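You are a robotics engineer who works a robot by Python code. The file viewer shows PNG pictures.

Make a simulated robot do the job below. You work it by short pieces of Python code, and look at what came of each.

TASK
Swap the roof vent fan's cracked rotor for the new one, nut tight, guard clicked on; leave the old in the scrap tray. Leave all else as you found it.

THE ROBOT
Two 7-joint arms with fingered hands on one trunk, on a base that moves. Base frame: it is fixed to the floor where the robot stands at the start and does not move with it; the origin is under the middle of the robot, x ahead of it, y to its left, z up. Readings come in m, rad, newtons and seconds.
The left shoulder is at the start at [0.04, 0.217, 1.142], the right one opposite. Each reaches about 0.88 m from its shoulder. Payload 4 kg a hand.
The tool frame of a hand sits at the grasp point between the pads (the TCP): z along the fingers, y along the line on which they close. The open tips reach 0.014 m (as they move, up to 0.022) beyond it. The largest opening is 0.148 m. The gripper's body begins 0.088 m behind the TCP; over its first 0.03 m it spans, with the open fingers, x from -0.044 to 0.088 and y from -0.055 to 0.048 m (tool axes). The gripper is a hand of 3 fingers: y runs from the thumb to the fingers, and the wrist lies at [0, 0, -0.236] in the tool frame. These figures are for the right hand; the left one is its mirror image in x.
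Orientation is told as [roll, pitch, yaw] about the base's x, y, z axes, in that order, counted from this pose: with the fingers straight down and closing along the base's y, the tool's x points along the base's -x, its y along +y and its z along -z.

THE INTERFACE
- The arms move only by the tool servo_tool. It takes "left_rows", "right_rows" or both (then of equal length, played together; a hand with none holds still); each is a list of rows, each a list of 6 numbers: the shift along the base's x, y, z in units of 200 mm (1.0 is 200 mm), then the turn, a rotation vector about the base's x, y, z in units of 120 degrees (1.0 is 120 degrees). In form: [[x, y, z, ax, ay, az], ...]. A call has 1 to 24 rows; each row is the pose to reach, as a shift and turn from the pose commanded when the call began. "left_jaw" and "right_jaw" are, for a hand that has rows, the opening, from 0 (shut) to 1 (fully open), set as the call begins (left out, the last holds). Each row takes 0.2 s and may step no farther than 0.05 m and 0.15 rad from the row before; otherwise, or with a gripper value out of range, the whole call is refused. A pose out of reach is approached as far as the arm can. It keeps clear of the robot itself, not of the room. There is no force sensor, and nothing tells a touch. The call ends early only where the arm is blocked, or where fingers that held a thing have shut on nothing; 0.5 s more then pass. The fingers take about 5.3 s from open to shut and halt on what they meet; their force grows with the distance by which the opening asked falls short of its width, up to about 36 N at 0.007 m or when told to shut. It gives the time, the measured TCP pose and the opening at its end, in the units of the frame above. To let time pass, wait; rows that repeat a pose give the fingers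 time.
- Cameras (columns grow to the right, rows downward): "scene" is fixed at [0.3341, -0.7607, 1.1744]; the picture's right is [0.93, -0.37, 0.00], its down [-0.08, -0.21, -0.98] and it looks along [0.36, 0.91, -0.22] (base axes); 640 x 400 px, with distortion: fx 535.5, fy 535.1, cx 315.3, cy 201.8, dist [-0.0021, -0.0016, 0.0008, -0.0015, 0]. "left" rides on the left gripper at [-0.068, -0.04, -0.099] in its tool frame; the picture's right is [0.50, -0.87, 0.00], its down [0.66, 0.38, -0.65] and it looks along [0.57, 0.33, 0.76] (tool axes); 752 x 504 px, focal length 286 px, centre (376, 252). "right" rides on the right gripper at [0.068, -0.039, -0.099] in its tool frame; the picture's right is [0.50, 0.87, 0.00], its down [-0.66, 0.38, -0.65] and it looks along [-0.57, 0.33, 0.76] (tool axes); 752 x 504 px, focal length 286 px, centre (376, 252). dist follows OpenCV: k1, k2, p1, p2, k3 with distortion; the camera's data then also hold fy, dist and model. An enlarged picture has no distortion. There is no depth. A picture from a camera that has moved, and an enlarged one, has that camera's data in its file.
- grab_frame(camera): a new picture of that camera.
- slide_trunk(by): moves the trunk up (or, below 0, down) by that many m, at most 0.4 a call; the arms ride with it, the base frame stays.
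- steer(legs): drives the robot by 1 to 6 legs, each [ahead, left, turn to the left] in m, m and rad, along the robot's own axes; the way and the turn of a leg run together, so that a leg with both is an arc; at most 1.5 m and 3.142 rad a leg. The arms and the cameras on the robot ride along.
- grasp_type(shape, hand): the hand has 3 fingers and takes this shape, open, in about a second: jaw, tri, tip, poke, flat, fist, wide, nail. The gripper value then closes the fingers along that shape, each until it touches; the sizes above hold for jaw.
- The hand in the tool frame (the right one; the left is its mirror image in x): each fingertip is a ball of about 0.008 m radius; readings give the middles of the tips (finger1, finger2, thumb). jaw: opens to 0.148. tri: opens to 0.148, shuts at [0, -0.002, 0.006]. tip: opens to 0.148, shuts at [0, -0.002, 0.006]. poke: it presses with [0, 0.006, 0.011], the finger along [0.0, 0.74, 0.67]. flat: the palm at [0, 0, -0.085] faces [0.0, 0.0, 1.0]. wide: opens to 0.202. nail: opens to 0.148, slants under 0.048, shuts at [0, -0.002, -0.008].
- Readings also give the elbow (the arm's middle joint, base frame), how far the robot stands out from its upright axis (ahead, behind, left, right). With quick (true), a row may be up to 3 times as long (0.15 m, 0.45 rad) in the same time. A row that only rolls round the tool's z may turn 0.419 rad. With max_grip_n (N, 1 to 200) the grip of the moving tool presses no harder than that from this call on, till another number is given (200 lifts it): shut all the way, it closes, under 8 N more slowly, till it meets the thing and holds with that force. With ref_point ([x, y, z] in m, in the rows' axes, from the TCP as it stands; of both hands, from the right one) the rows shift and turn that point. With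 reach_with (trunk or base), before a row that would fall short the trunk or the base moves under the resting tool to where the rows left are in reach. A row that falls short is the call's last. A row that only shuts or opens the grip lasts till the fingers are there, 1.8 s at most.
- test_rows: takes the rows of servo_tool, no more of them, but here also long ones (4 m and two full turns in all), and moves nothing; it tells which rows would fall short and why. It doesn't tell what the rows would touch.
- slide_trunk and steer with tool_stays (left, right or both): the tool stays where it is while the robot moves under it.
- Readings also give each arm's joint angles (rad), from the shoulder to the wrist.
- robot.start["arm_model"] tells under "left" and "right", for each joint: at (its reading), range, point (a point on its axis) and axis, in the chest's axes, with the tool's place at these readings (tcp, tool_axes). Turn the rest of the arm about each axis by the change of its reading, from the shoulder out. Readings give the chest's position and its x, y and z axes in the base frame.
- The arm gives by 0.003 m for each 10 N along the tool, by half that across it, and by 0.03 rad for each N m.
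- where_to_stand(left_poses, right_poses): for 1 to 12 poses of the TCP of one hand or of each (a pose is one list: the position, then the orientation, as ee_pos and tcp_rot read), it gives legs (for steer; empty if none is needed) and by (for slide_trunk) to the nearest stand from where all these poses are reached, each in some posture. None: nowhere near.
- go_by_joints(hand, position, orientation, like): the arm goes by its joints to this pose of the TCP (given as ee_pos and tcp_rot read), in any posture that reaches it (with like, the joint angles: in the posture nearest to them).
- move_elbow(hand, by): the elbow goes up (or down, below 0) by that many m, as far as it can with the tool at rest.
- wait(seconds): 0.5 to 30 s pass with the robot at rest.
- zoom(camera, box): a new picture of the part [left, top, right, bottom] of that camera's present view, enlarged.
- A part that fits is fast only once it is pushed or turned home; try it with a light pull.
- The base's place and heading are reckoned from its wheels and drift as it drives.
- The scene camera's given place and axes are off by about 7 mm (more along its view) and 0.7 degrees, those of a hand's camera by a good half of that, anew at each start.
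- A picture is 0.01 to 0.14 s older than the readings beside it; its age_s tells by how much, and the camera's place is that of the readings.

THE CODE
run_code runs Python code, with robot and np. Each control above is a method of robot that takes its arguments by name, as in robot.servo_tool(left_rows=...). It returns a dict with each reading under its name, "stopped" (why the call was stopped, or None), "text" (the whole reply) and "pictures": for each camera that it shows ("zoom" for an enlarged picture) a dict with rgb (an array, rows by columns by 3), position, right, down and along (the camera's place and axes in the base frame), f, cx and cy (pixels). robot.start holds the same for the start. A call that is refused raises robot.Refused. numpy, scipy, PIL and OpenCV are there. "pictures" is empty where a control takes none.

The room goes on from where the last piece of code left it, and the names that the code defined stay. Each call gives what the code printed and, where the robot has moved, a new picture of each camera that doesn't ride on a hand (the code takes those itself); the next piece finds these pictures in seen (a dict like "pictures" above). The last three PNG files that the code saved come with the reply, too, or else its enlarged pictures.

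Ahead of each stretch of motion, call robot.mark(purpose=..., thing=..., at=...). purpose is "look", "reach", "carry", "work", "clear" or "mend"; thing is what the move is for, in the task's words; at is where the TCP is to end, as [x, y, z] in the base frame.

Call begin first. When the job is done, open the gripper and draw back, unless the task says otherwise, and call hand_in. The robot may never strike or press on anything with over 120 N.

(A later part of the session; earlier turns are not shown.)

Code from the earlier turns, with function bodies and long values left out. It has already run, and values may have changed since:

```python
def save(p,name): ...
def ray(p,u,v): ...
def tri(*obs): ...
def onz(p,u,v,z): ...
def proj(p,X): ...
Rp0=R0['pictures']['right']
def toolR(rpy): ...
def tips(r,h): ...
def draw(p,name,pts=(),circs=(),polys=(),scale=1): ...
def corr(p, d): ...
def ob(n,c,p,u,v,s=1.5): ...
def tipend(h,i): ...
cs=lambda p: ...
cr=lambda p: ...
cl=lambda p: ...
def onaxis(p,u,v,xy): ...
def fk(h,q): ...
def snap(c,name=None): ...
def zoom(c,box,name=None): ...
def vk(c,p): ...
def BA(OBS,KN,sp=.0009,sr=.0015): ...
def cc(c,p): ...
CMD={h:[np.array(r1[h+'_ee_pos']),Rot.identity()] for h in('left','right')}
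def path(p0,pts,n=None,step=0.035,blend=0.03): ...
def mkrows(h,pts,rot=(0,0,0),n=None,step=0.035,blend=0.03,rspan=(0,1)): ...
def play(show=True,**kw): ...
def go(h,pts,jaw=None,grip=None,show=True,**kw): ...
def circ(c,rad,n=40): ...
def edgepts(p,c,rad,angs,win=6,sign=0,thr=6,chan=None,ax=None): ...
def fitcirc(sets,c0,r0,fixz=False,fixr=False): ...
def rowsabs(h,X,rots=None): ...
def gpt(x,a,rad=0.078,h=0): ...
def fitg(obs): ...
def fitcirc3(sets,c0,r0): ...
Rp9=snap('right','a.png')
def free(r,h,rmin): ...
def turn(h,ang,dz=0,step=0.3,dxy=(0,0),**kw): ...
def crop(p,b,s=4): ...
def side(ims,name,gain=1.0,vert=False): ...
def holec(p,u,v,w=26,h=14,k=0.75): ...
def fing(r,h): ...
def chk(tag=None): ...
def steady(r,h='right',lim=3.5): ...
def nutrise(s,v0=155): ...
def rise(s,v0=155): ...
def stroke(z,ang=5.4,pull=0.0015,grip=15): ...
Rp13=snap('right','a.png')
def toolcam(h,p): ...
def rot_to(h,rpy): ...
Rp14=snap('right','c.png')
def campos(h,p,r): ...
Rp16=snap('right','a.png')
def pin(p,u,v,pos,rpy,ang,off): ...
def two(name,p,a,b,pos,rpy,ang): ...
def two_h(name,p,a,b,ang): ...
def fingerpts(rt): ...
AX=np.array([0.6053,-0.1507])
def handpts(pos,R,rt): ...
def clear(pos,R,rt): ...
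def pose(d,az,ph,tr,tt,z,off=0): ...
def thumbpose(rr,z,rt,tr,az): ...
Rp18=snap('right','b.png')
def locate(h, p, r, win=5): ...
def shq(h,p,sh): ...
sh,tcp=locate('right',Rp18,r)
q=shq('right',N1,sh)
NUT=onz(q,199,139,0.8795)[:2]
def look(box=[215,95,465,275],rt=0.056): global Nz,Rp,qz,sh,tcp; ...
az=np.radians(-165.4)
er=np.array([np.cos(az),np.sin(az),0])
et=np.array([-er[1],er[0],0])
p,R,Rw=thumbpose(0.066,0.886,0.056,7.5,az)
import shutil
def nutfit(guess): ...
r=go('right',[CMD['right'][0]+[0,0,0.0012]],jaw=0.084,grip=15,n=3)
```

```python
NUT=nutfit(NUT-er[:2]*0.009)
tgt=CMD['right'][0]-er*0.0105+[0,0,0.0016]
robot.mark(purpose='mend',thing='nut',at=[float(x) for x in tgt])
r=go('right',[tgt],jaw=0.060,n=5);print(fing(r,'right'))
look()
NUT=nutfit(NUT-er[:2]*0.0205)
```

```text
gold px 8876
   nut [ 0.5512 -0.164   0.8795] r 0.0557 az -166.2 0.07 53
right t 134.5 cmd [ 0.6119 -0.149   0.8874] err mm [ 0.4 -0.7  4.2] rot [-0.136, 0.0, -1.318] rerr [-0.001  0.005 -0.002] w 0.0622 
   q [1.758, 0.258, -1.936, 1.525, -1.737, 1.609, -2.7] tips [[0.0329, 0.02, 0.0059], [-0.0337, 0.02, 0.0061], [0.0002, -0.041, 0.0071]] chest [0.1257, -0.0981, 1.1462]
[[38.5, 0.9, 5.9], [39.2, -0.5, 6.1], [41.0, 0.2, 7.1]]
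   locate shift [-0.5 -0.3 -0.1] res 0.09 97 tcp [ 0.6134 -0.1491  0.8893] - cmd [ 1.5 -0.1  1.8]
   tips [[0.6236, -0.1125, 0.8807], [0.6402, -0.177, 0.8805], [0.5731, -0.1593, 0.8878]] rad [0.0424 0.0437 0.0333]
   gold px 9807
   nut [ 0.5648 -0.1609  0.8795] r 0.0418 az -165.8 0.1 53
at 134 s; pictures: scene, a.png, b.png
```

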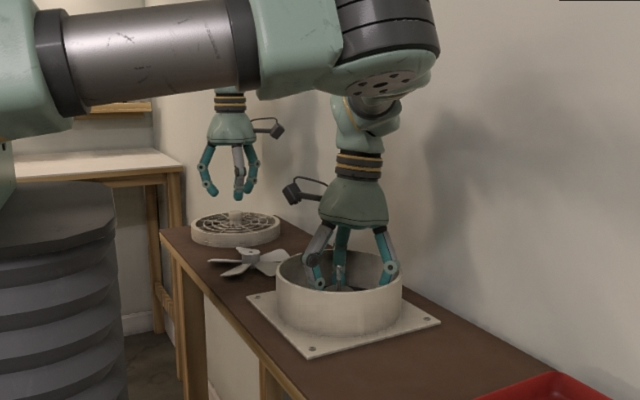

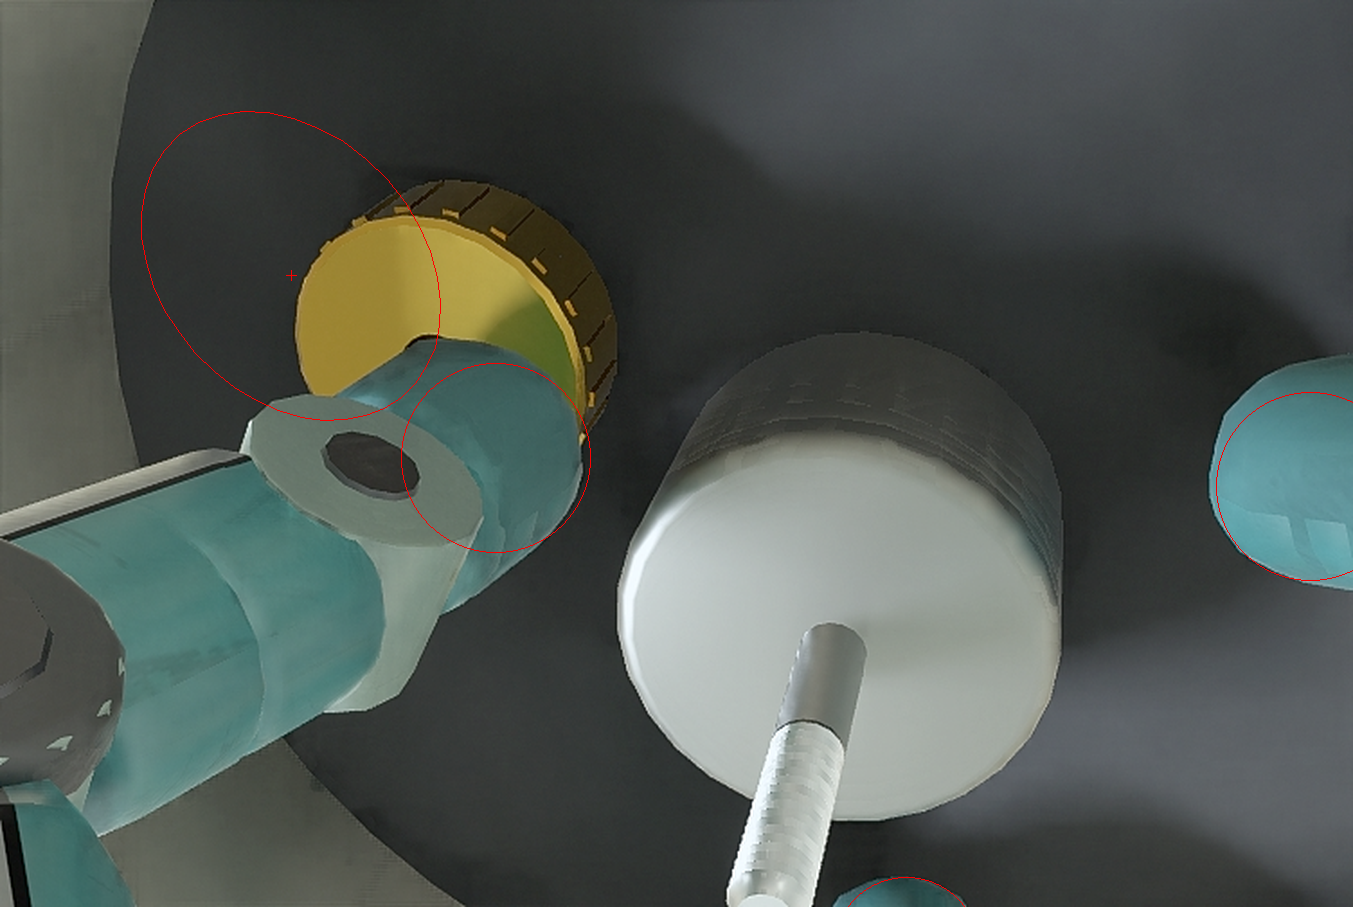

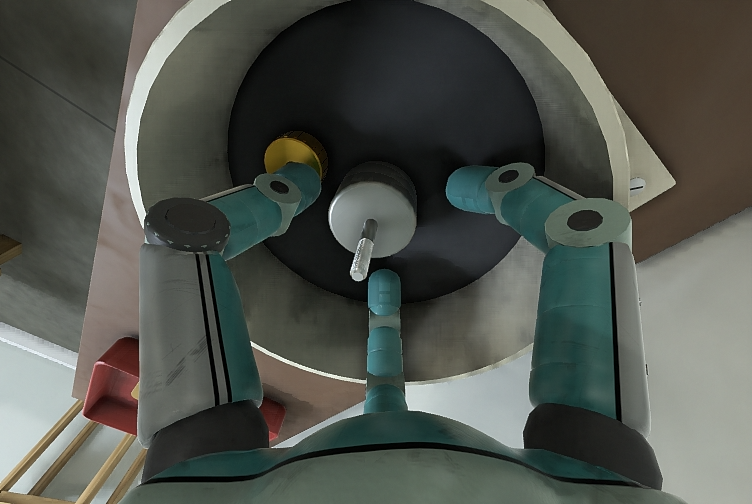

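```python
TH={}
for rt,pp,a,bb in [(.082,Rp0,(166,216),(179,144)),(.056,Rp18,(151,214),(240,173)),(.0395,Rp,(187,215),(280,186)),(.037,Rp9,(194,216),(287,190)),(.0335,Rp14,(201,217),(294,194)),(.021,Rp16,(234,223),(322,206)),(.009,Rp13,(271,233),(348,215))]:
    t=toolcam('right',pp);out=[]
    for (u,v),off in((a,.0125),(bb,.010)):
        o,d=ray(t,u,v);X=o+d*(off-o[0])/d[0];out.append([-X[1],X[2]])
    TH[rt]=np.array(out);print(rt,np.array(out).ravel(),np.linalg.norm(np.diff(out,axis=0)))
c=CMD['right'][0].copy();up=np.array([0,0,1.])
X=[c+up*.004,c+up*.006+er*.003,c+up*.006+er*.009,c+up*.004+er*.0145,c+up*.000+er*.0155,c-up*.0022+er*.0155]+[c-up*.0022+er*k for k in(.013,.0095,.006,.003,.001)]
r=play(right_rows=rowsabs('right',X));print(fing(r,'right'))
look()
NUT=nutfit(AX+er[:2]*0.034)
```

```text
0.082 [ 0.0662 -0.0507  0.0786 -0.0185] 0.03453030111614694
0.056 [ 0.0686 -0.0517  0.0607 -0.0191] 0.03360035468944103
0.0395 [ 0.0631 -0.048   0.0485 -0.0162] 0.0350436577298185
0.037 [ 0.0618 -0.0475  0.0459 -0.0166] 0.034731345095709916
0.0335 [ 0.0605 -0.0469  0.0433 -0.017 ] 0.034472496540866954
0.021 [ 0.0537 -0.0446  0.0331 -0.0165] 0.03483294634130015
0.009 [ 0.0448 -0.0429  0.023  -0.0146] 0.03561701915138659
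right t 137.4 cmd [ 0.6109 -0.1492  0.8852] err mm [-2.9 -2.4  3.1] rot [-0.149, 0.0, -1.316] rerr [-0.005  0.018 -0.   ] w 0.0617 
   q [1.754, 0.258, -1.939, 1.529, -1.731, 1.611, -2.7] tips [[0.0323, 0.0188, 0.0051], [-0.0333, 0.0187, 0.0058], [0.0004, -0.0392, 0.0063]] chest [0.1246, -0.0971, 1.1452]
[[37.4, 0.1, 5.1], [38.2, 0.5, 5.8], [39.2, 0.4, 6.3]]
   locate shift [-0.2 -0.5 -1.3] res 0.05 109 tcp [ 0.6085 -0.15    0.8872] - cmd [-2.5 -0.7  1.9]
   tips [[0.6176, -0.1142, 0.8793], [0.6339, -0.1777, 0.8786], [0.5699, -0.1596, 0.8867]] rad [0.0385 0.0394 0.0365]
   gold px 8180
   nut [ 0.5712 -0.16    0.8795] r 0.0353 az -164.8 0.19 31
at 138 s; pictures: scene, a.png, b.png
```

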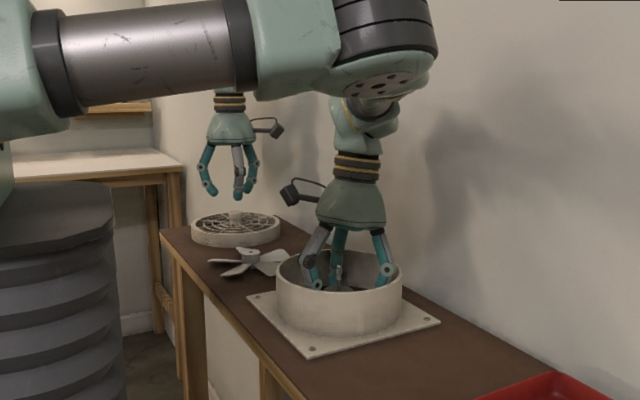

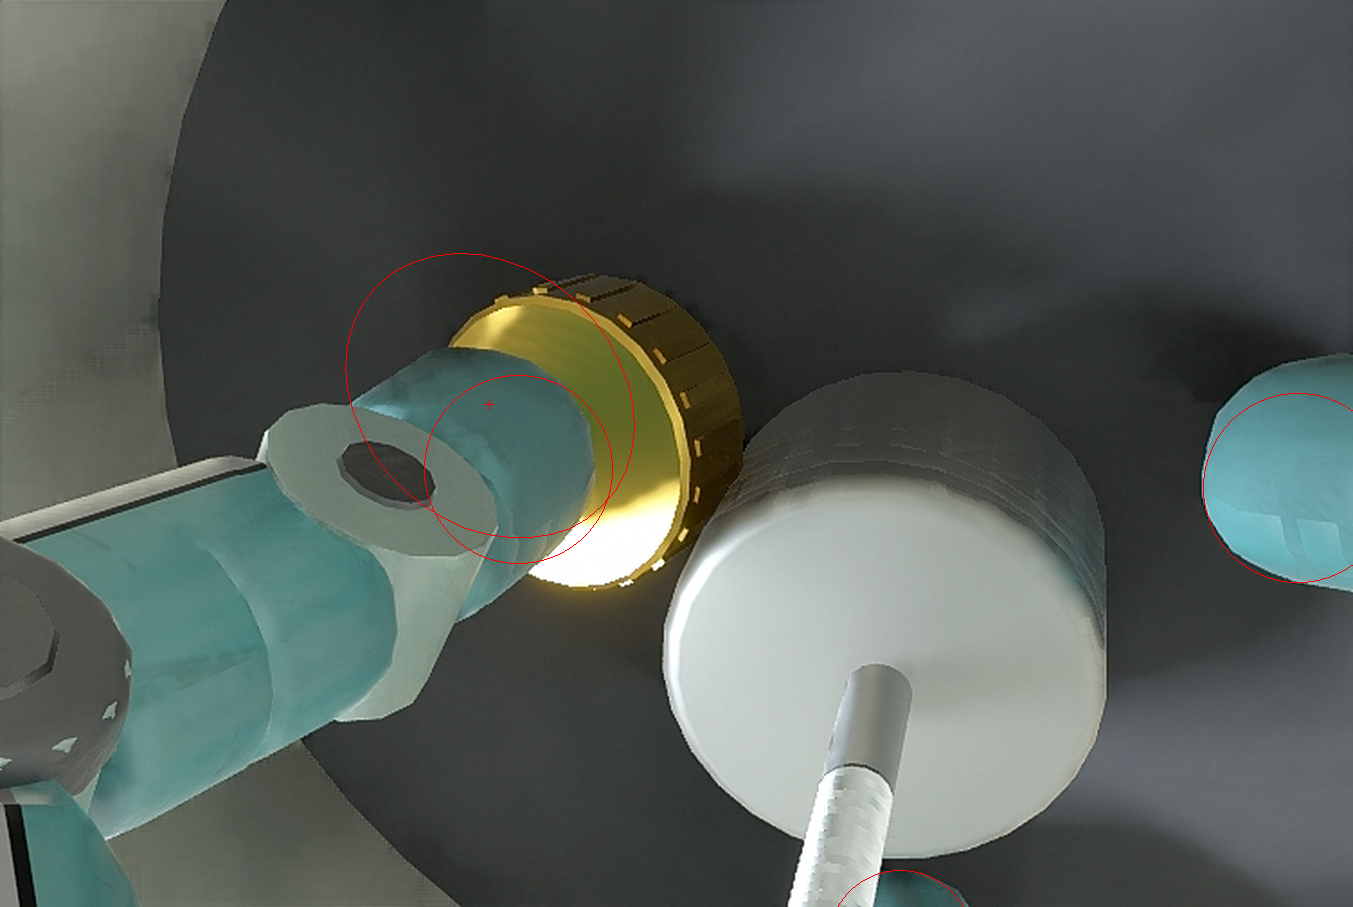

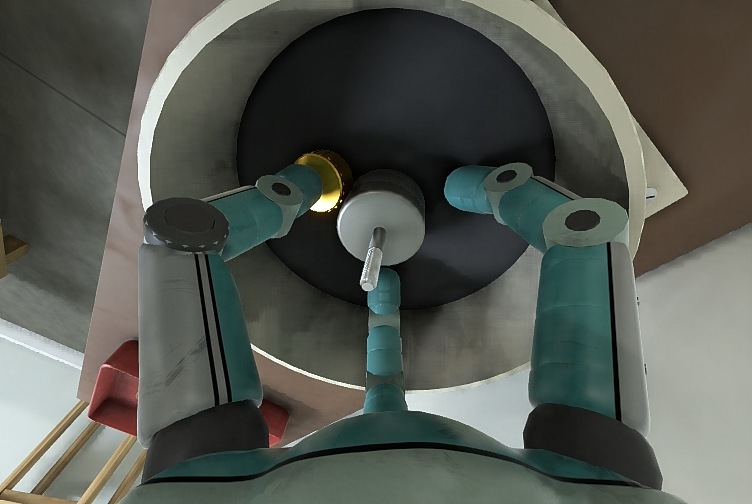

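```python
ks=sorted(TH);THa=np.array([TH[k]+[[-.0005,.003],[-.001,.003]] for k in ks])
def thumbpts(rt):
    J=np.array([[np.interp(rt,ks,THa[:,i,j]) for j in(0,1)] for i in(0,1)]);return np.array([[rt,.006],J[1],J[0],[.04,-.086]])
ZF=0.863
def handpts(pos,R,rt):
    out=[]
    for a,F in zip(np.radians([30,150,-90]),(fingerpts(rt),fingerpts(rt),thumbpts(rt))):
        Q=np.concatenate([np.linspace(F[i],F[i+1],15) for i in range(3)])
        out.append(pos+np.c_[Q[:,0]*np.cos(a),Q[:,0]*np.sin(a),Q[:,1]]@R.T)
    return np.array(out)
def clear(pos,R,rt,d=0.034):
    H=handpts(pos,R,rt);rr=np.linalg.norm(H[...,:2]-AX,axis=-1);z=H[...,2];rn=np.linalg.norm(H[...,:2]-AX-er[:2]*d,axis=-1)
    dw=np.where(z<0.9188,0.0785-rr,np.hypot(np.maximum(0.0785-rr,0),z-0.9188))-0.009
    dm=np.where(z<0.889,rr-0.0203,np.hypot(np.maximum(rr-.0203,0),z-.889))-0.0085
    dn=np.where(z<0.8795,rn-0.013,np.hypot(np.maximum(rn-.013,0),z-.8795))-0.008
    return (np.array([dw.min(),dm.min(),dn[0].min(),dn[2].min(),z.min()-ZF-0.0085,0.8795-H[0,0,2],0.8795-H[2,0,2]])*1e3).round(1)
print('tilt rt off | wall motor nutF nutT floor depthF depthT')
for tr in (12,14,16,18):
    for rt,off in ((.024,-.001),(.023,-.0005),(.019,0)):
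        p,R,Rw=pose(0.034,az,0,np.radians(tr),0,0.8715+0.5*0.020*np.sin(np.radians(tr)),off);print(tr,rt,off,clear(p,R,rt))
```

```text
tilt rt off | wall motor nutF nutT floor depthF depthT
12 0.024 -0.001 [-1.9  0.9  3.4  1.5 -0.4  8.4  0.9]
12 0.023 -0.0005 [-1.9  1.1  2.1  1.  -0.3  8.3  1.1]
12 0.019 0 [-0.5  0.8 -2.1 -2.4  0.1  7.9  2. ]
14 0.024 -0.001 [ 0.2  1.   3.3  1.3 -0.5  8.5 -0.2]
14 0.023 -0.0005 [ 0.2  1.1  2.1  0.8 -0.4  8.4  0. ]
14 0.019 0 [ 1.6  0.8 -2.1 -2.6  0.1  7.9  1. ]
16 0.024 -0.001 [ 2.4  1.1  3.3  1.2 -0.6  8.6 -1.4]
16 0.023 -0.0005 [ 2.3  1.2  2.   0.7 -0.4  8.4 -1.1]
16 0.019 0 [ 3.8  0.8 -2.2 -2.7  0.1  7.9  0. ]
18 0.024 -0.001 [ 4.4  1.2  3.2  1.2 -0.6  8.6 -2.5]
18 0.023 -0.0005 [ 4.4  1.3  2.   0.7 -0.5  8.5 -2.2]
18 0.019 0 [ 5.9  0.8 -2.2 -2.8  0.2  7.8 -1. ]
at 138 s; pictures: none, as the robot has not moved
```

```python
pg,Rg,Rwg=pose(0.034,az,0,np.radians(13),0,0.8715+0.5*0.020*np.sin(np.radians(13)),-0.0005);print(pg)
robot.mark(purpose='mend',thing='nut',at=[float(x) for x in pg])
c=CMD['right'][0].copy()
r=play(right_rows=rowsabs('right',[c+up*.003+er*.002,c+up*.008+er*.003,c+up*.016+er*.004,c+up*.025+er*.006]))
r=go('right',[pg+up*.03,pg+up*.014],rot=(Rwg*CMD['right'][1].inv()).as_rotvec(),jaw=0.033,n=10,blend=0.012,rspan=(0,.7));print(fing(r,'right'))
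look([270,120,490,290])
NUT=nutfit(AX+er[:2]*0.034);print(clear(tcp,toolR(r['right_tcp_rot']),.0245))
```

```text
[ 0.5742 -0.1588  0.8796]
right t 139.7 cmd [ 0.6051 -0.1507  0.9102] err mm [ 1.1 -1.  -0.2] rot [-0.13, 0.0, -1.315] rerr [ 0.    -0.001  0.001] w 0.0595 
   q [1.798, 0.274, -1.923, 1.569, -1.723, 1.627, -2.686] tips [[0.0323, 0.0188, 0.0051], [-0.0333, 0.0187, 0.0058], [-0.0004, -0.0385, 0.0058]] chest [0.1257, -0.0966, 1.1461]
right t 142.1 cmd [ 0.5742 -0.1588  0.8936] err mm [0.8 0.7 0.6] rot [-0.222, -0.005, -1.317] rerr [-0.004 -0.006 -0.001] w 0.0326 
   q [1.768, 0.284, -1.939, 1.62, -1.696, 1.649, -2.667] tips [[0.0209, 0.0113, 0.0065], [-0.0201, 0.0116, 0.0047], [0.0003, -0.0235, 0.0058]] chest [0.1255, -0.0966, 1.1461]
[[23.7, -0.7, 6.5], [23.2, 0.0, 4.7], [23.5, 0.3, 5.8]]
   locate shift [-1.3 -1.2  0.1] res 0.07 137 tcp [ 0.5754 -0.1584  0.8921] - cmd [ 1.2  0.4 -1.5]
   tips [[0.5794, -0.1358, 0.8831], [0.5904, -0.1753, 0.885], [0.5519, -0.1642, 0.8916]] rad [0.0299 0.0288 0.0551]
   gold px 16759
   nut [ 0.5735 -0.1589  0.8795] r 0.0328 az -165.6 0.15 89
[  4.1   0.5   4.9   7.2  11.9  -3.9 -12.1]
at 142 s; pictures: scene, a.png, b.png
```

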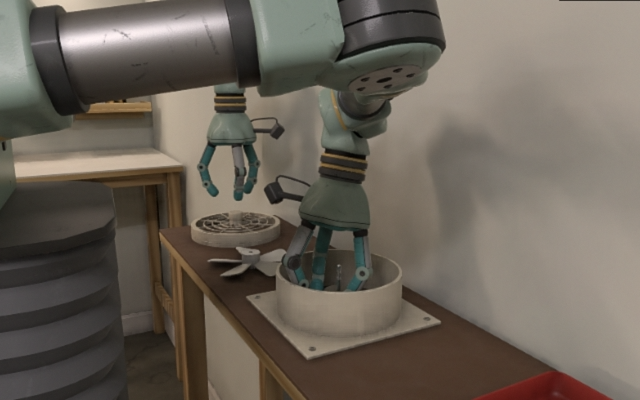

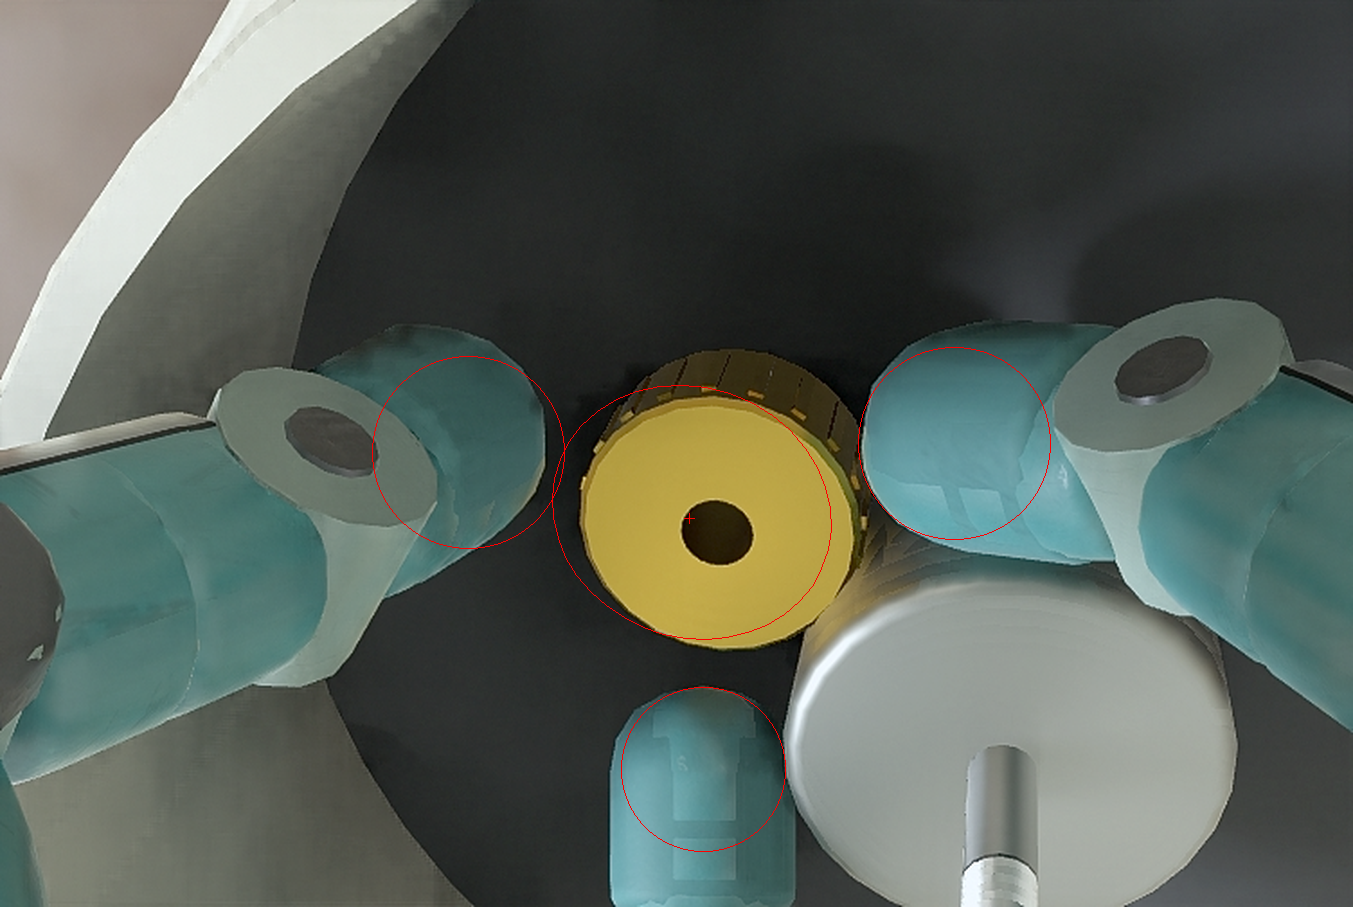

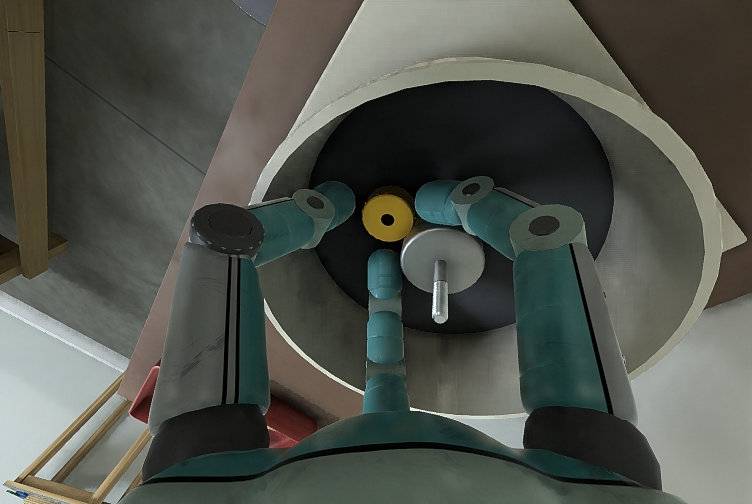

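```python
c=CMD['right'][0].copy()
r=go('right',[c-up*0.013],rot=et*np.radians(1.0),n=6);print(fing(r,'right'))
look([270,120,490,290]);NUT=nutfit(NUT);print(clear(tcp,toolR(r['right_tcp_rot']),.0245,.033))
zoom('scene',[255,215,385,305],'c.png');
```

```text
right t 143.4 cmd [ 0.5742 -0.1588  0.8806] err mm [ 0.7 -1.   2. ] rot [-0.213, -0.001, -1.319] rerr [-0.002  0.003 -0.003] w 0.0326 
   q [1.751, 0.288, -1.943, 1.627, -1.712, 1.625, -2.651] tips [[0.0209, 0.0113, 0.0065], [-0.0201, 0.0116, 0.0047], [0.0003, -0.0235, 0.0058]] chest [0.1257, -0.0964, 1.1462]
[[23.7, -0.7, 6.5], [23.2, 0.0, 4.7], [23.5, 0.3, 5.8]]
   locate shift [-1.4 -0.5 -0.1] res 0.08 102 tcp [ 0.5756 -0.1585  0.8817] - cmd [1.4 0.3 1.1]
   tips [[0.5797, -0.1359, 0.873], [0.5906, -0.1754, 0.8747], [0.5521, -0.1643, 0.881]] rad [0.0295 0.0288 0.0549]
   gold px 18783
   nut [ 0.5736 -0.1588  0.8795] r 0.0327 az -165.7 0.15 83
[-0.2  0.2  3.8  2.1  1.8  6.2 -1.5]
at 143 s; pictures: scene, a.png, b.png, c.png
```

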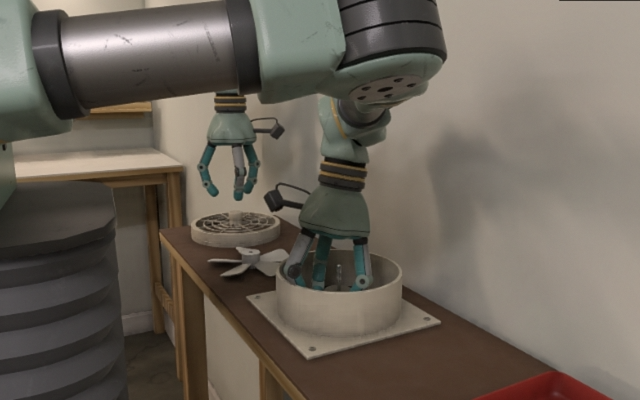

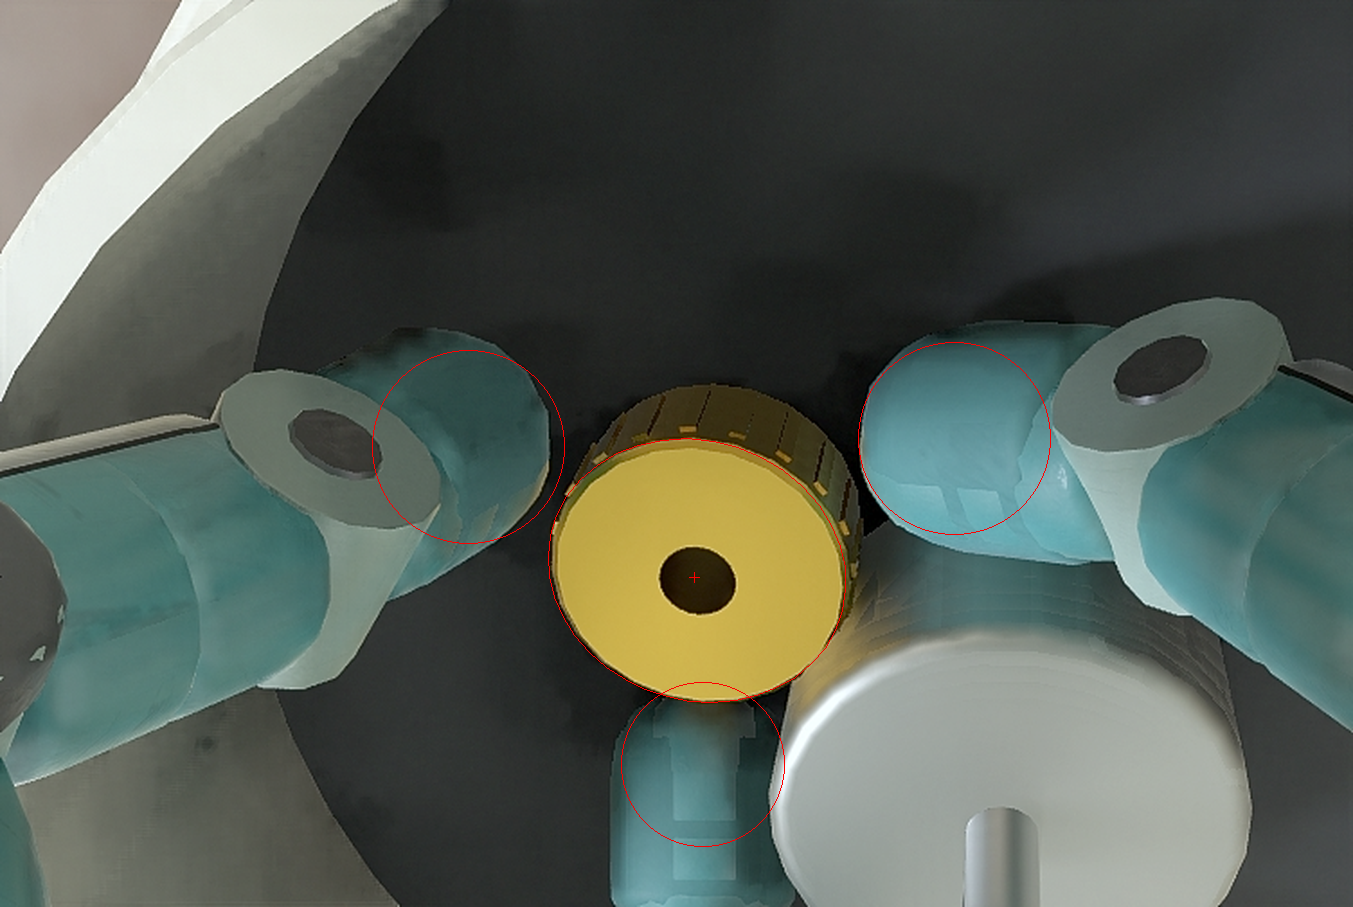

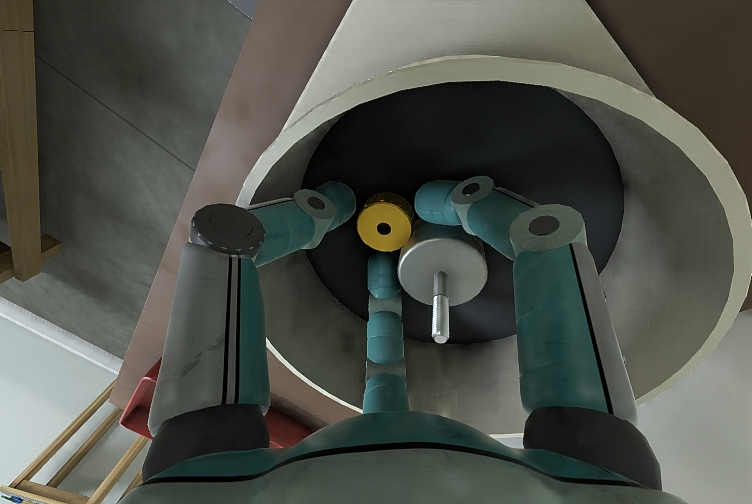

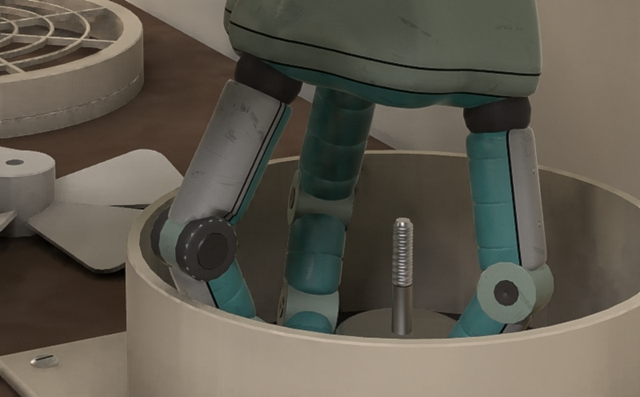

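```python
c=CMD['right'][0].copy()
r=go('right',[c-up*0.003],rot=et*np.radians(1.2),jaw=0.028,grip=5,n=3);print(fing(r,'right'))
look([270,120,490,290]);shutil.copy('a.png','c.png')
if tcp[2]<0.8808:
    r=play(right_rows=[[0]*6],right_jaw=0.018/0.148,max_grip_n=5);print(fing(r,'right'))
    look([270,120,490,290]);nutfit(NUT)
```

```text
right t 144.3 cmd [ 0.5742 -0.1588  0.8776] err mm [ 1.4 -0.3  2.9] rot [-0.193, -0.001, -1.315] rerr [-0.002  0.004  0.001] w 0.0289 
   q [1.747, 0.295, -1.941, 1.644, -1.73, 1.607, -2.628] tips [[0.0171, 0.0089, 0.0041], [-0.0169, 0.0097, 0.0042], [-0.0002, -0.0202, 0.0047]] chest [0.1253, -0.0964, 1.1462]
[[19.3, -0.8, 4.1], [19.5, 0.0, 4.2], [20.2, -0.2, 4.7]]
   locate shift [-0.6 -0.5 -1.3] res 0.05 88 tcp [ 0.5765 -0.1584  0.8796] - cmd [2.3 0.4 2. ]
   tips [[0.5799, -0.1399, 0.8739], [0.5892, -0.1726, 0.8737], [0.5565, -0.1639, 0.8789]] rad [0.0277 0.0272 0.0506]
right t 144.7 cmd [ 0.5742 -0.1588  0.8776] err mm [ 1.4 -0.3  2.8] rot [-0.193, -0.001, -1.315] rerr [-0.002  0.004  0.001] w 0.0289 
   q [1.747, 0.295, -1.943, 1.644, -1.728, 1.607, -2.628] tips [[0.0171, 0.0089, 0.0041], [-0.0169, 0.0097, 0.0042], [-0.0002, -0.0202, 0.0047]] chest [0.1253, -0.0963, 1.1462]
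[[19.3, -0.8, 4.1], [19.5, 0.0, 4.2], [20.2, -0.2, 4.7]]
   locate shift [-0.6 -0.6 -1.3] res 0.04 88 tcp [ 0.5766 -0.1584  0.8796] - cmd [2.4 0.4 2. ]
   tips [[0.5799, -0.1398, 0.8738], [0.5893, -0.1725, 0.8736], [0.5566, -0.1638, 0.8788]] rad [0.0276 0.0271 0.0505]
   gold px 18427
   nut [ 0.5741 -0.1594  0.8795] r 0.0324 az -164.4 0.15 75
at 145 s; pictures: scene, c.png, a.png, b.png
```

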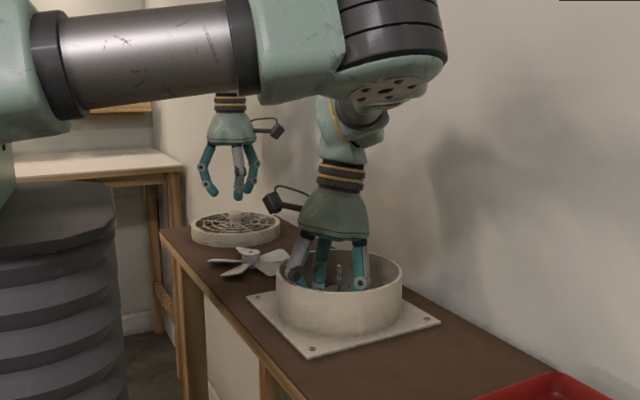

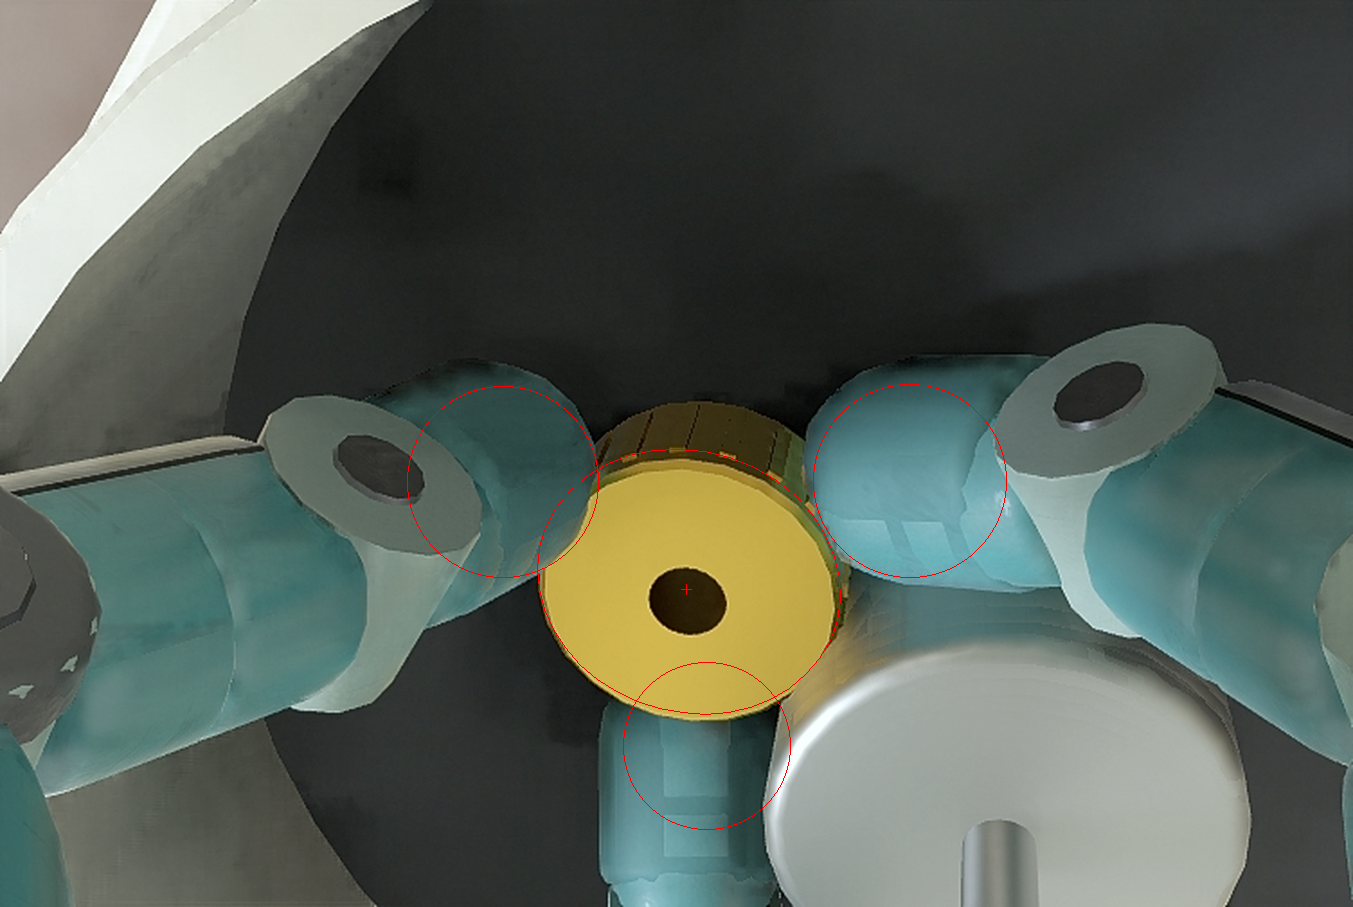

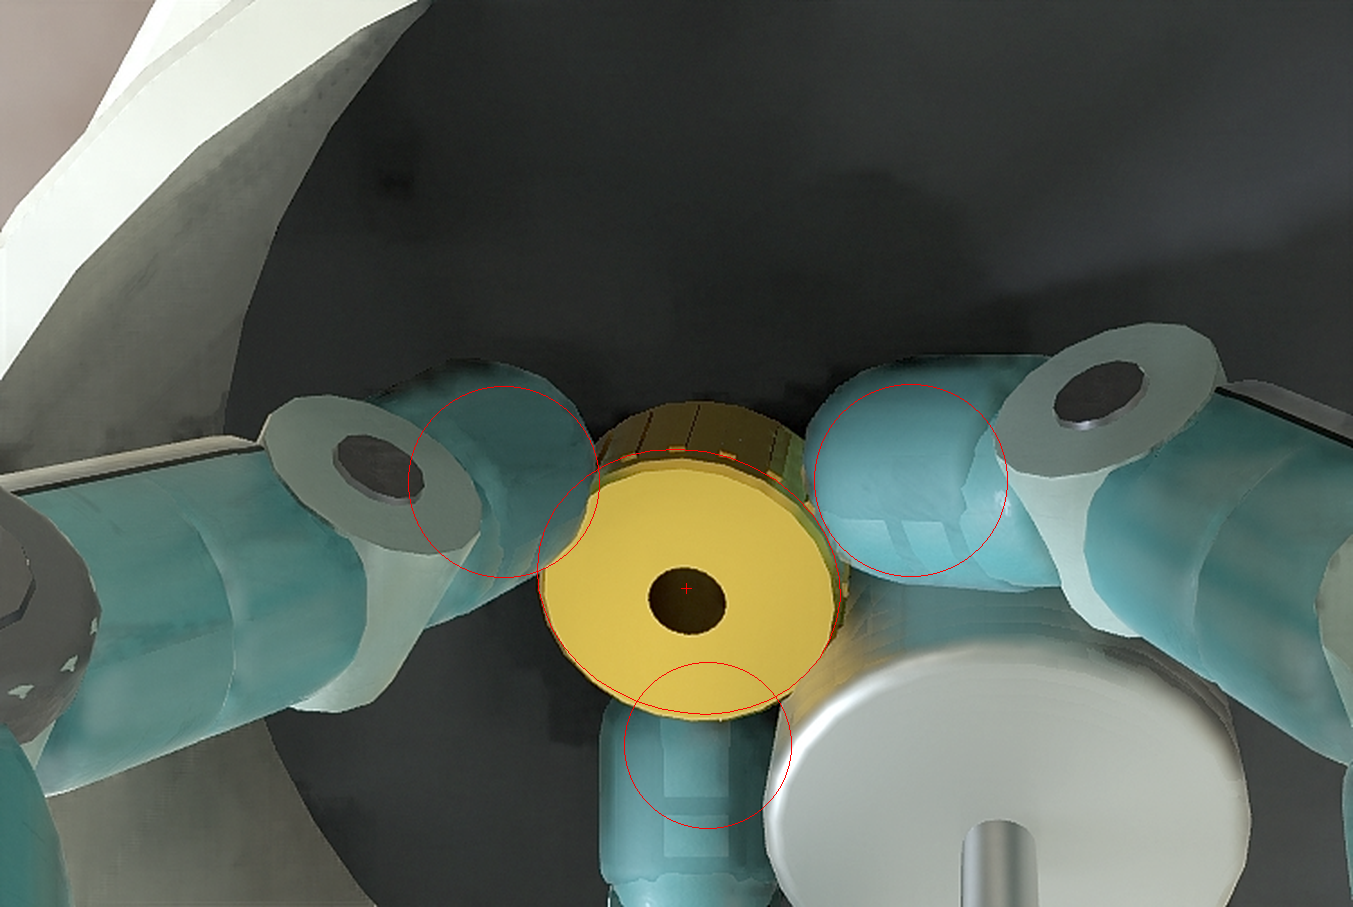

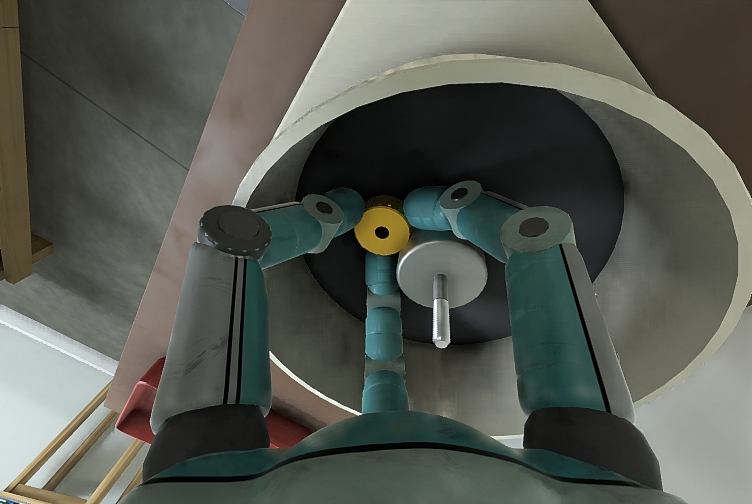

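```python
c=CMD['right'][0].copy();Nz0=Nz
r=play(right_rows=rowsabs('right',[c+up*.001,c+up*.002+er*.0003,c+up*.0035+er*.0007,c+up*.006+er*.001,c+up*.009+er*.0015]),max_grip_n=6);print(fing(r,'right'))
look([270,120,490,290]);print(holec(Nz0,382,333,36,32),holec(Nz,382,328,40,40))
```

```text
right t 146.2 cmd [ 0.5727 -0.1592  0.8866] err mm [ 1.7 -1.7 -1.6] rot [-0.188, -0.004, -1.317] rerr [-0.004 -0.001 -0.001] w 0.0272 
   q [1.761, 0.302, -1.939, 1.665, -1.73, 1.609, -2.615] tips [[0.0163, 0.0101, 0.0047], [-0.0158, 0.0106, 0.0035], [0.0005, -0.0193, 0.0049]] chest [0.1255, -0.0967, 1.1461]
[[19.2, 0.6, 4.7], [19.0, -1.3, 3.5], [19.3, 0.5, 4.9]]
   locate shift [-0.4  0.9 -0. ] res 0.16 79 tcp [ 0.5738 -0.1602  0.8847] - cmd [ 1.  -1.  -1.9]
   tips [[0.5784, -0.1422, 0.8781], [0.5872, -0.1731, 0.8793], [0.5544, -0.1647, 0.8834]] rad [0.0282 0.0288 0.0528]
[382.0098 334.0147  37.437   44.3581] [388.37   335.0634  37.3699  44.0979]
at 146 s; pictures: scene, a.png, b.png
```

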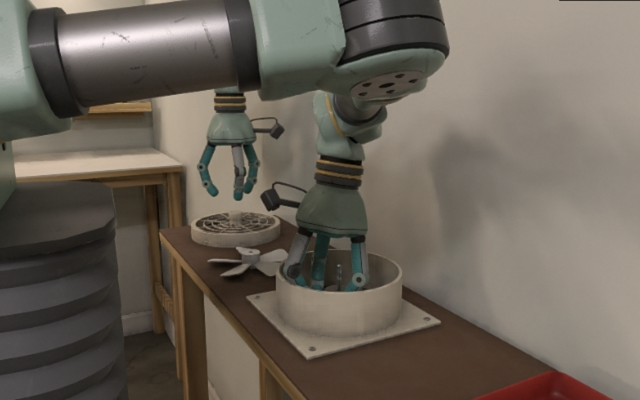

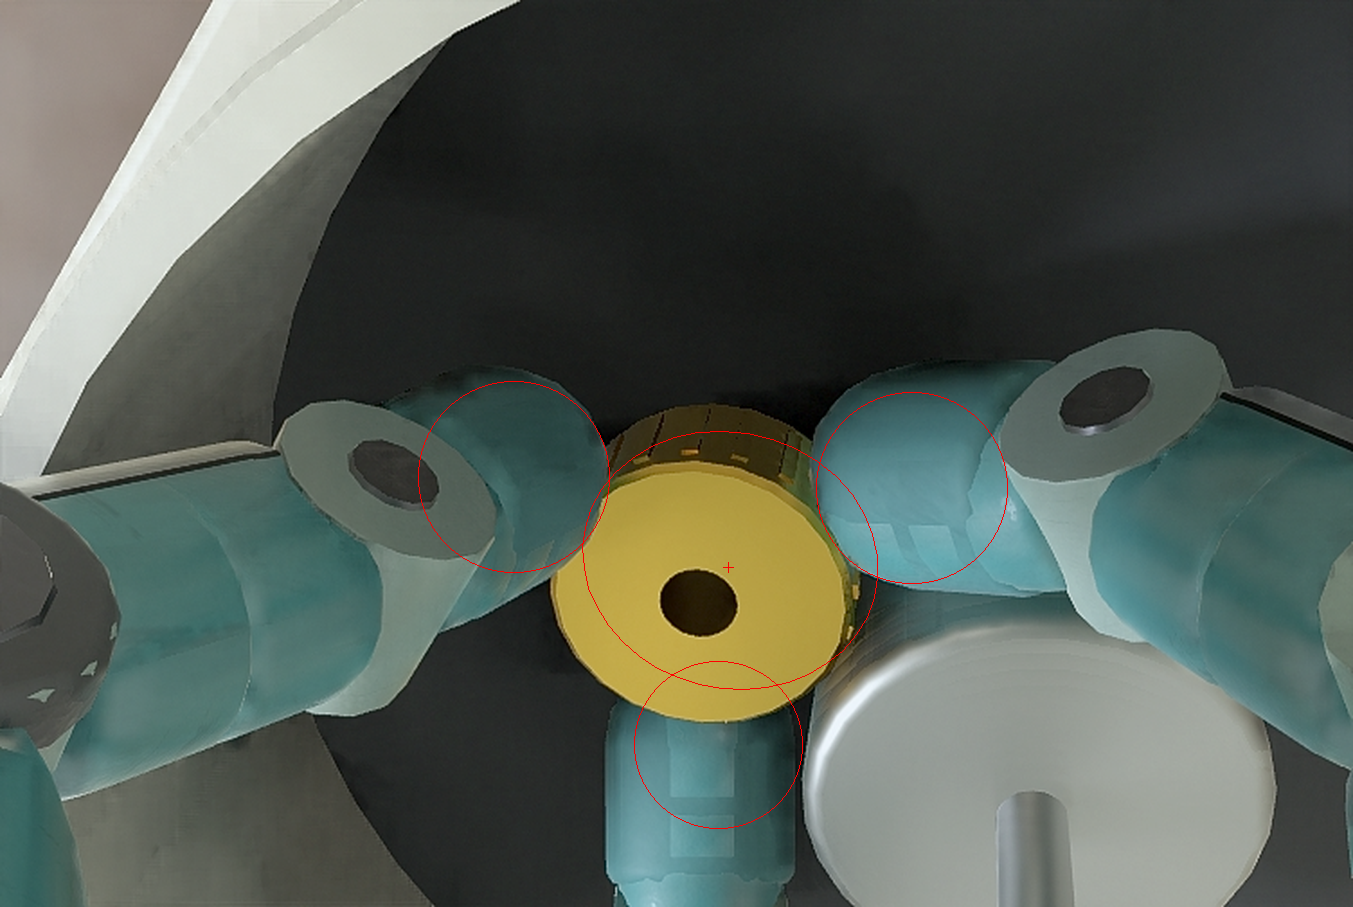

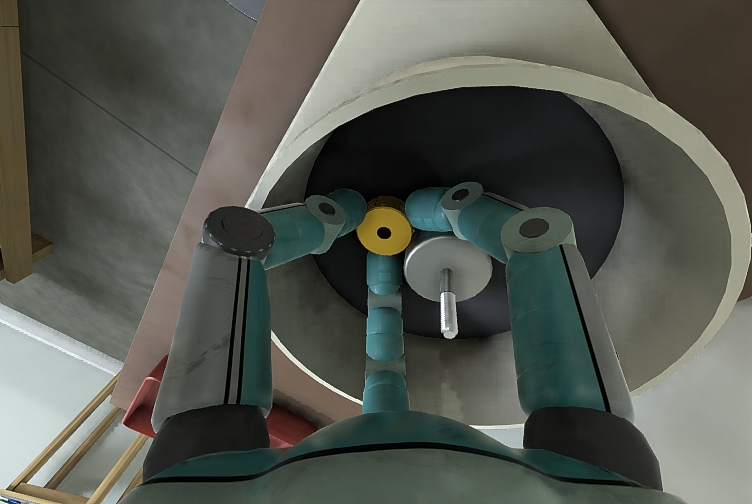

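```python
robot.mark(purpose='carry',thing='nut',at=[0.605,-0.325,0.873])
c=CMD['right'][0].copy();Nz0=Nz
X=[c+up*d+er*0.0015*min(1,d/0.008) for d in(.003,.008,.015,.023,.031,.039,.047)]
Xp,e=path(X[-1],[[X[-1][0],X[-1][1],0.963],[0.605,-0.325,0.958],[0.605,-0.325,0.885]],n=17,blend=0.03)
r=play(right_rows=rowsabs('right',X+list(Xp)));print(fing(r,'right'))
Nz=zoom('right',[270,120,490,290],'a.png');Rp19=snap('right','c.png');r19=r;print(holec(Nz,382,328,40,40),campos('right',Rp19,r))
NB=[355,325,465,395];J1=zoom('scene',NB,'b.png')
```

```text
right t 151.3 cmd [ 0.605 -0.325  0.885] err mm [-1.8 12.7 70.3] rot [-0.178, -0.007, -1.327] rerr [-0.004 -0.012 -0.011] w 0.0275 
   q [2.058, 0.559, -2.22, 1.672, -1.538, 1.588, -2.991] tips [[0.017, 0.0089, 0.0046], [-0.0152, 0.0092, 0.0037], [0.0005, -0.0193, 0.0049]] chest [0.1244, -0.0981, 1.1468]
[[19.2, -0.8, 4.6], [17.8, -0.4, 3.7], [19.3, 0.5, 4.9]]
[387.5699 333.7717  37.1211  44.0787] [ 0.6022 -0.3116  0.9536]
at 151 s; pictures: scene, a.png, c.png, b.png
```

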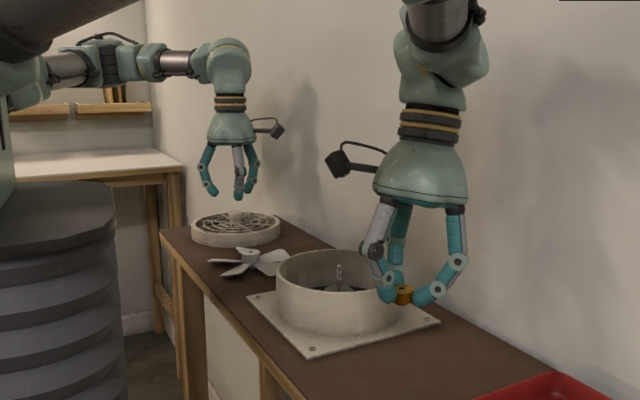

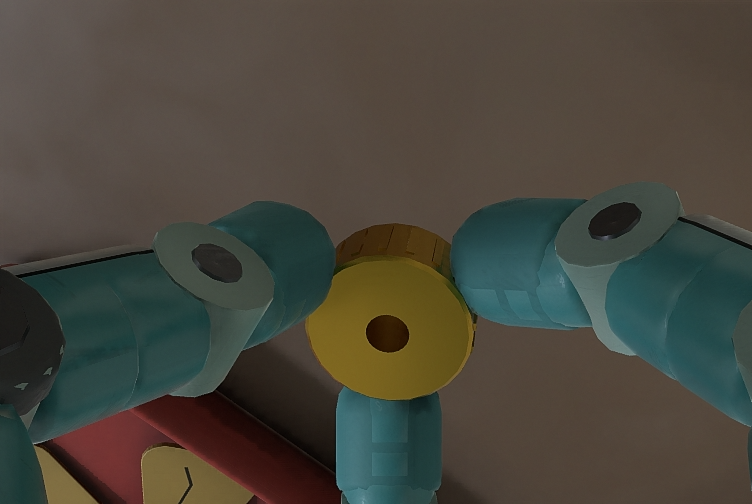

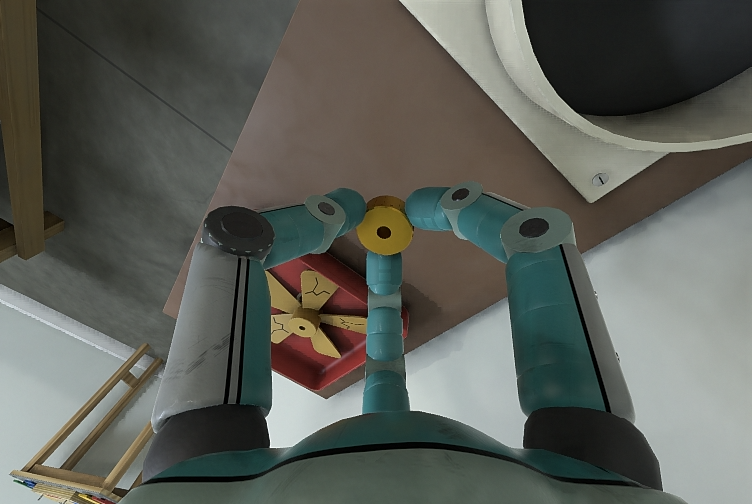

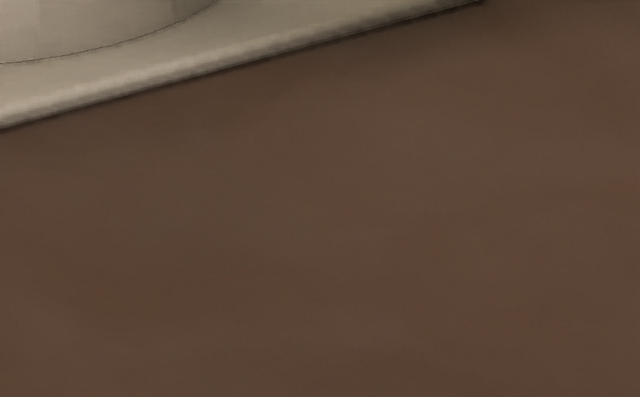

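```python
print(r['text'])
J2=zoom('scene',[360,265,450,322],'a.png')
```

```text
time: 151.3
left_ee_pos: [0.5625, 0.2504, 0.9505]
left_tcp_rot: [-0.005, 0.001, 0.003]
left_grip_width: 0.0586
left_shape: jaw
left_fingertips: [[-0.0317, 0.0178, 0.0062], [0.0319, 0.0188, 0.006], [0.0, -0.0371, 0.0062]]
left_joint angles: [1.84, 1.108, -1.791, 1.932, -2.049, 1.873, -1.354]
left_elbow: [0.3425, 0.4328, 1.1927]
right_ee_pos: [0.6032, -0.3123, 0.9553]
right_tcp_rot: [-0.178, -0.007, -1.327]
right_grip_width: 0.0275
right_shape: jaw
right_fingertips: [[0.017, 0.0089, 0.0046], [-0.0152, 0.0092, 0.0037], [0.0005, -0.0193, 0.0049]]
right_joint angles: [2.058, 0.559, -2.22, 1.672, -1.538, 1.588, -2.991]
right_elbow: [0.453, -0.4891, 1.284]
right hand out of reach, approached as far as the arm can: row 19 (row 19: joint 7 at its end (1 is at the shoulder); short by 0.014 m and 0.017 rad)
right joints allow a turn about the tool's z of: [5.934, 0.0]
trunk travel left (down, up): [-0.318, 0.188]
robot x, y, heading: [0.1189, -0.0991, -0.002]
stands out: [0.574, 0.276, 0.603, 0.469]
chest position: [0.1244, -0.0981, 1.1468]
chest axes: [[1.0, -0.0008, -0.0044], [0.0007, 1.0, -0.0008], [0.0044, 0.0008, 1.0]]
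at 151 s; pictures: a.png
```

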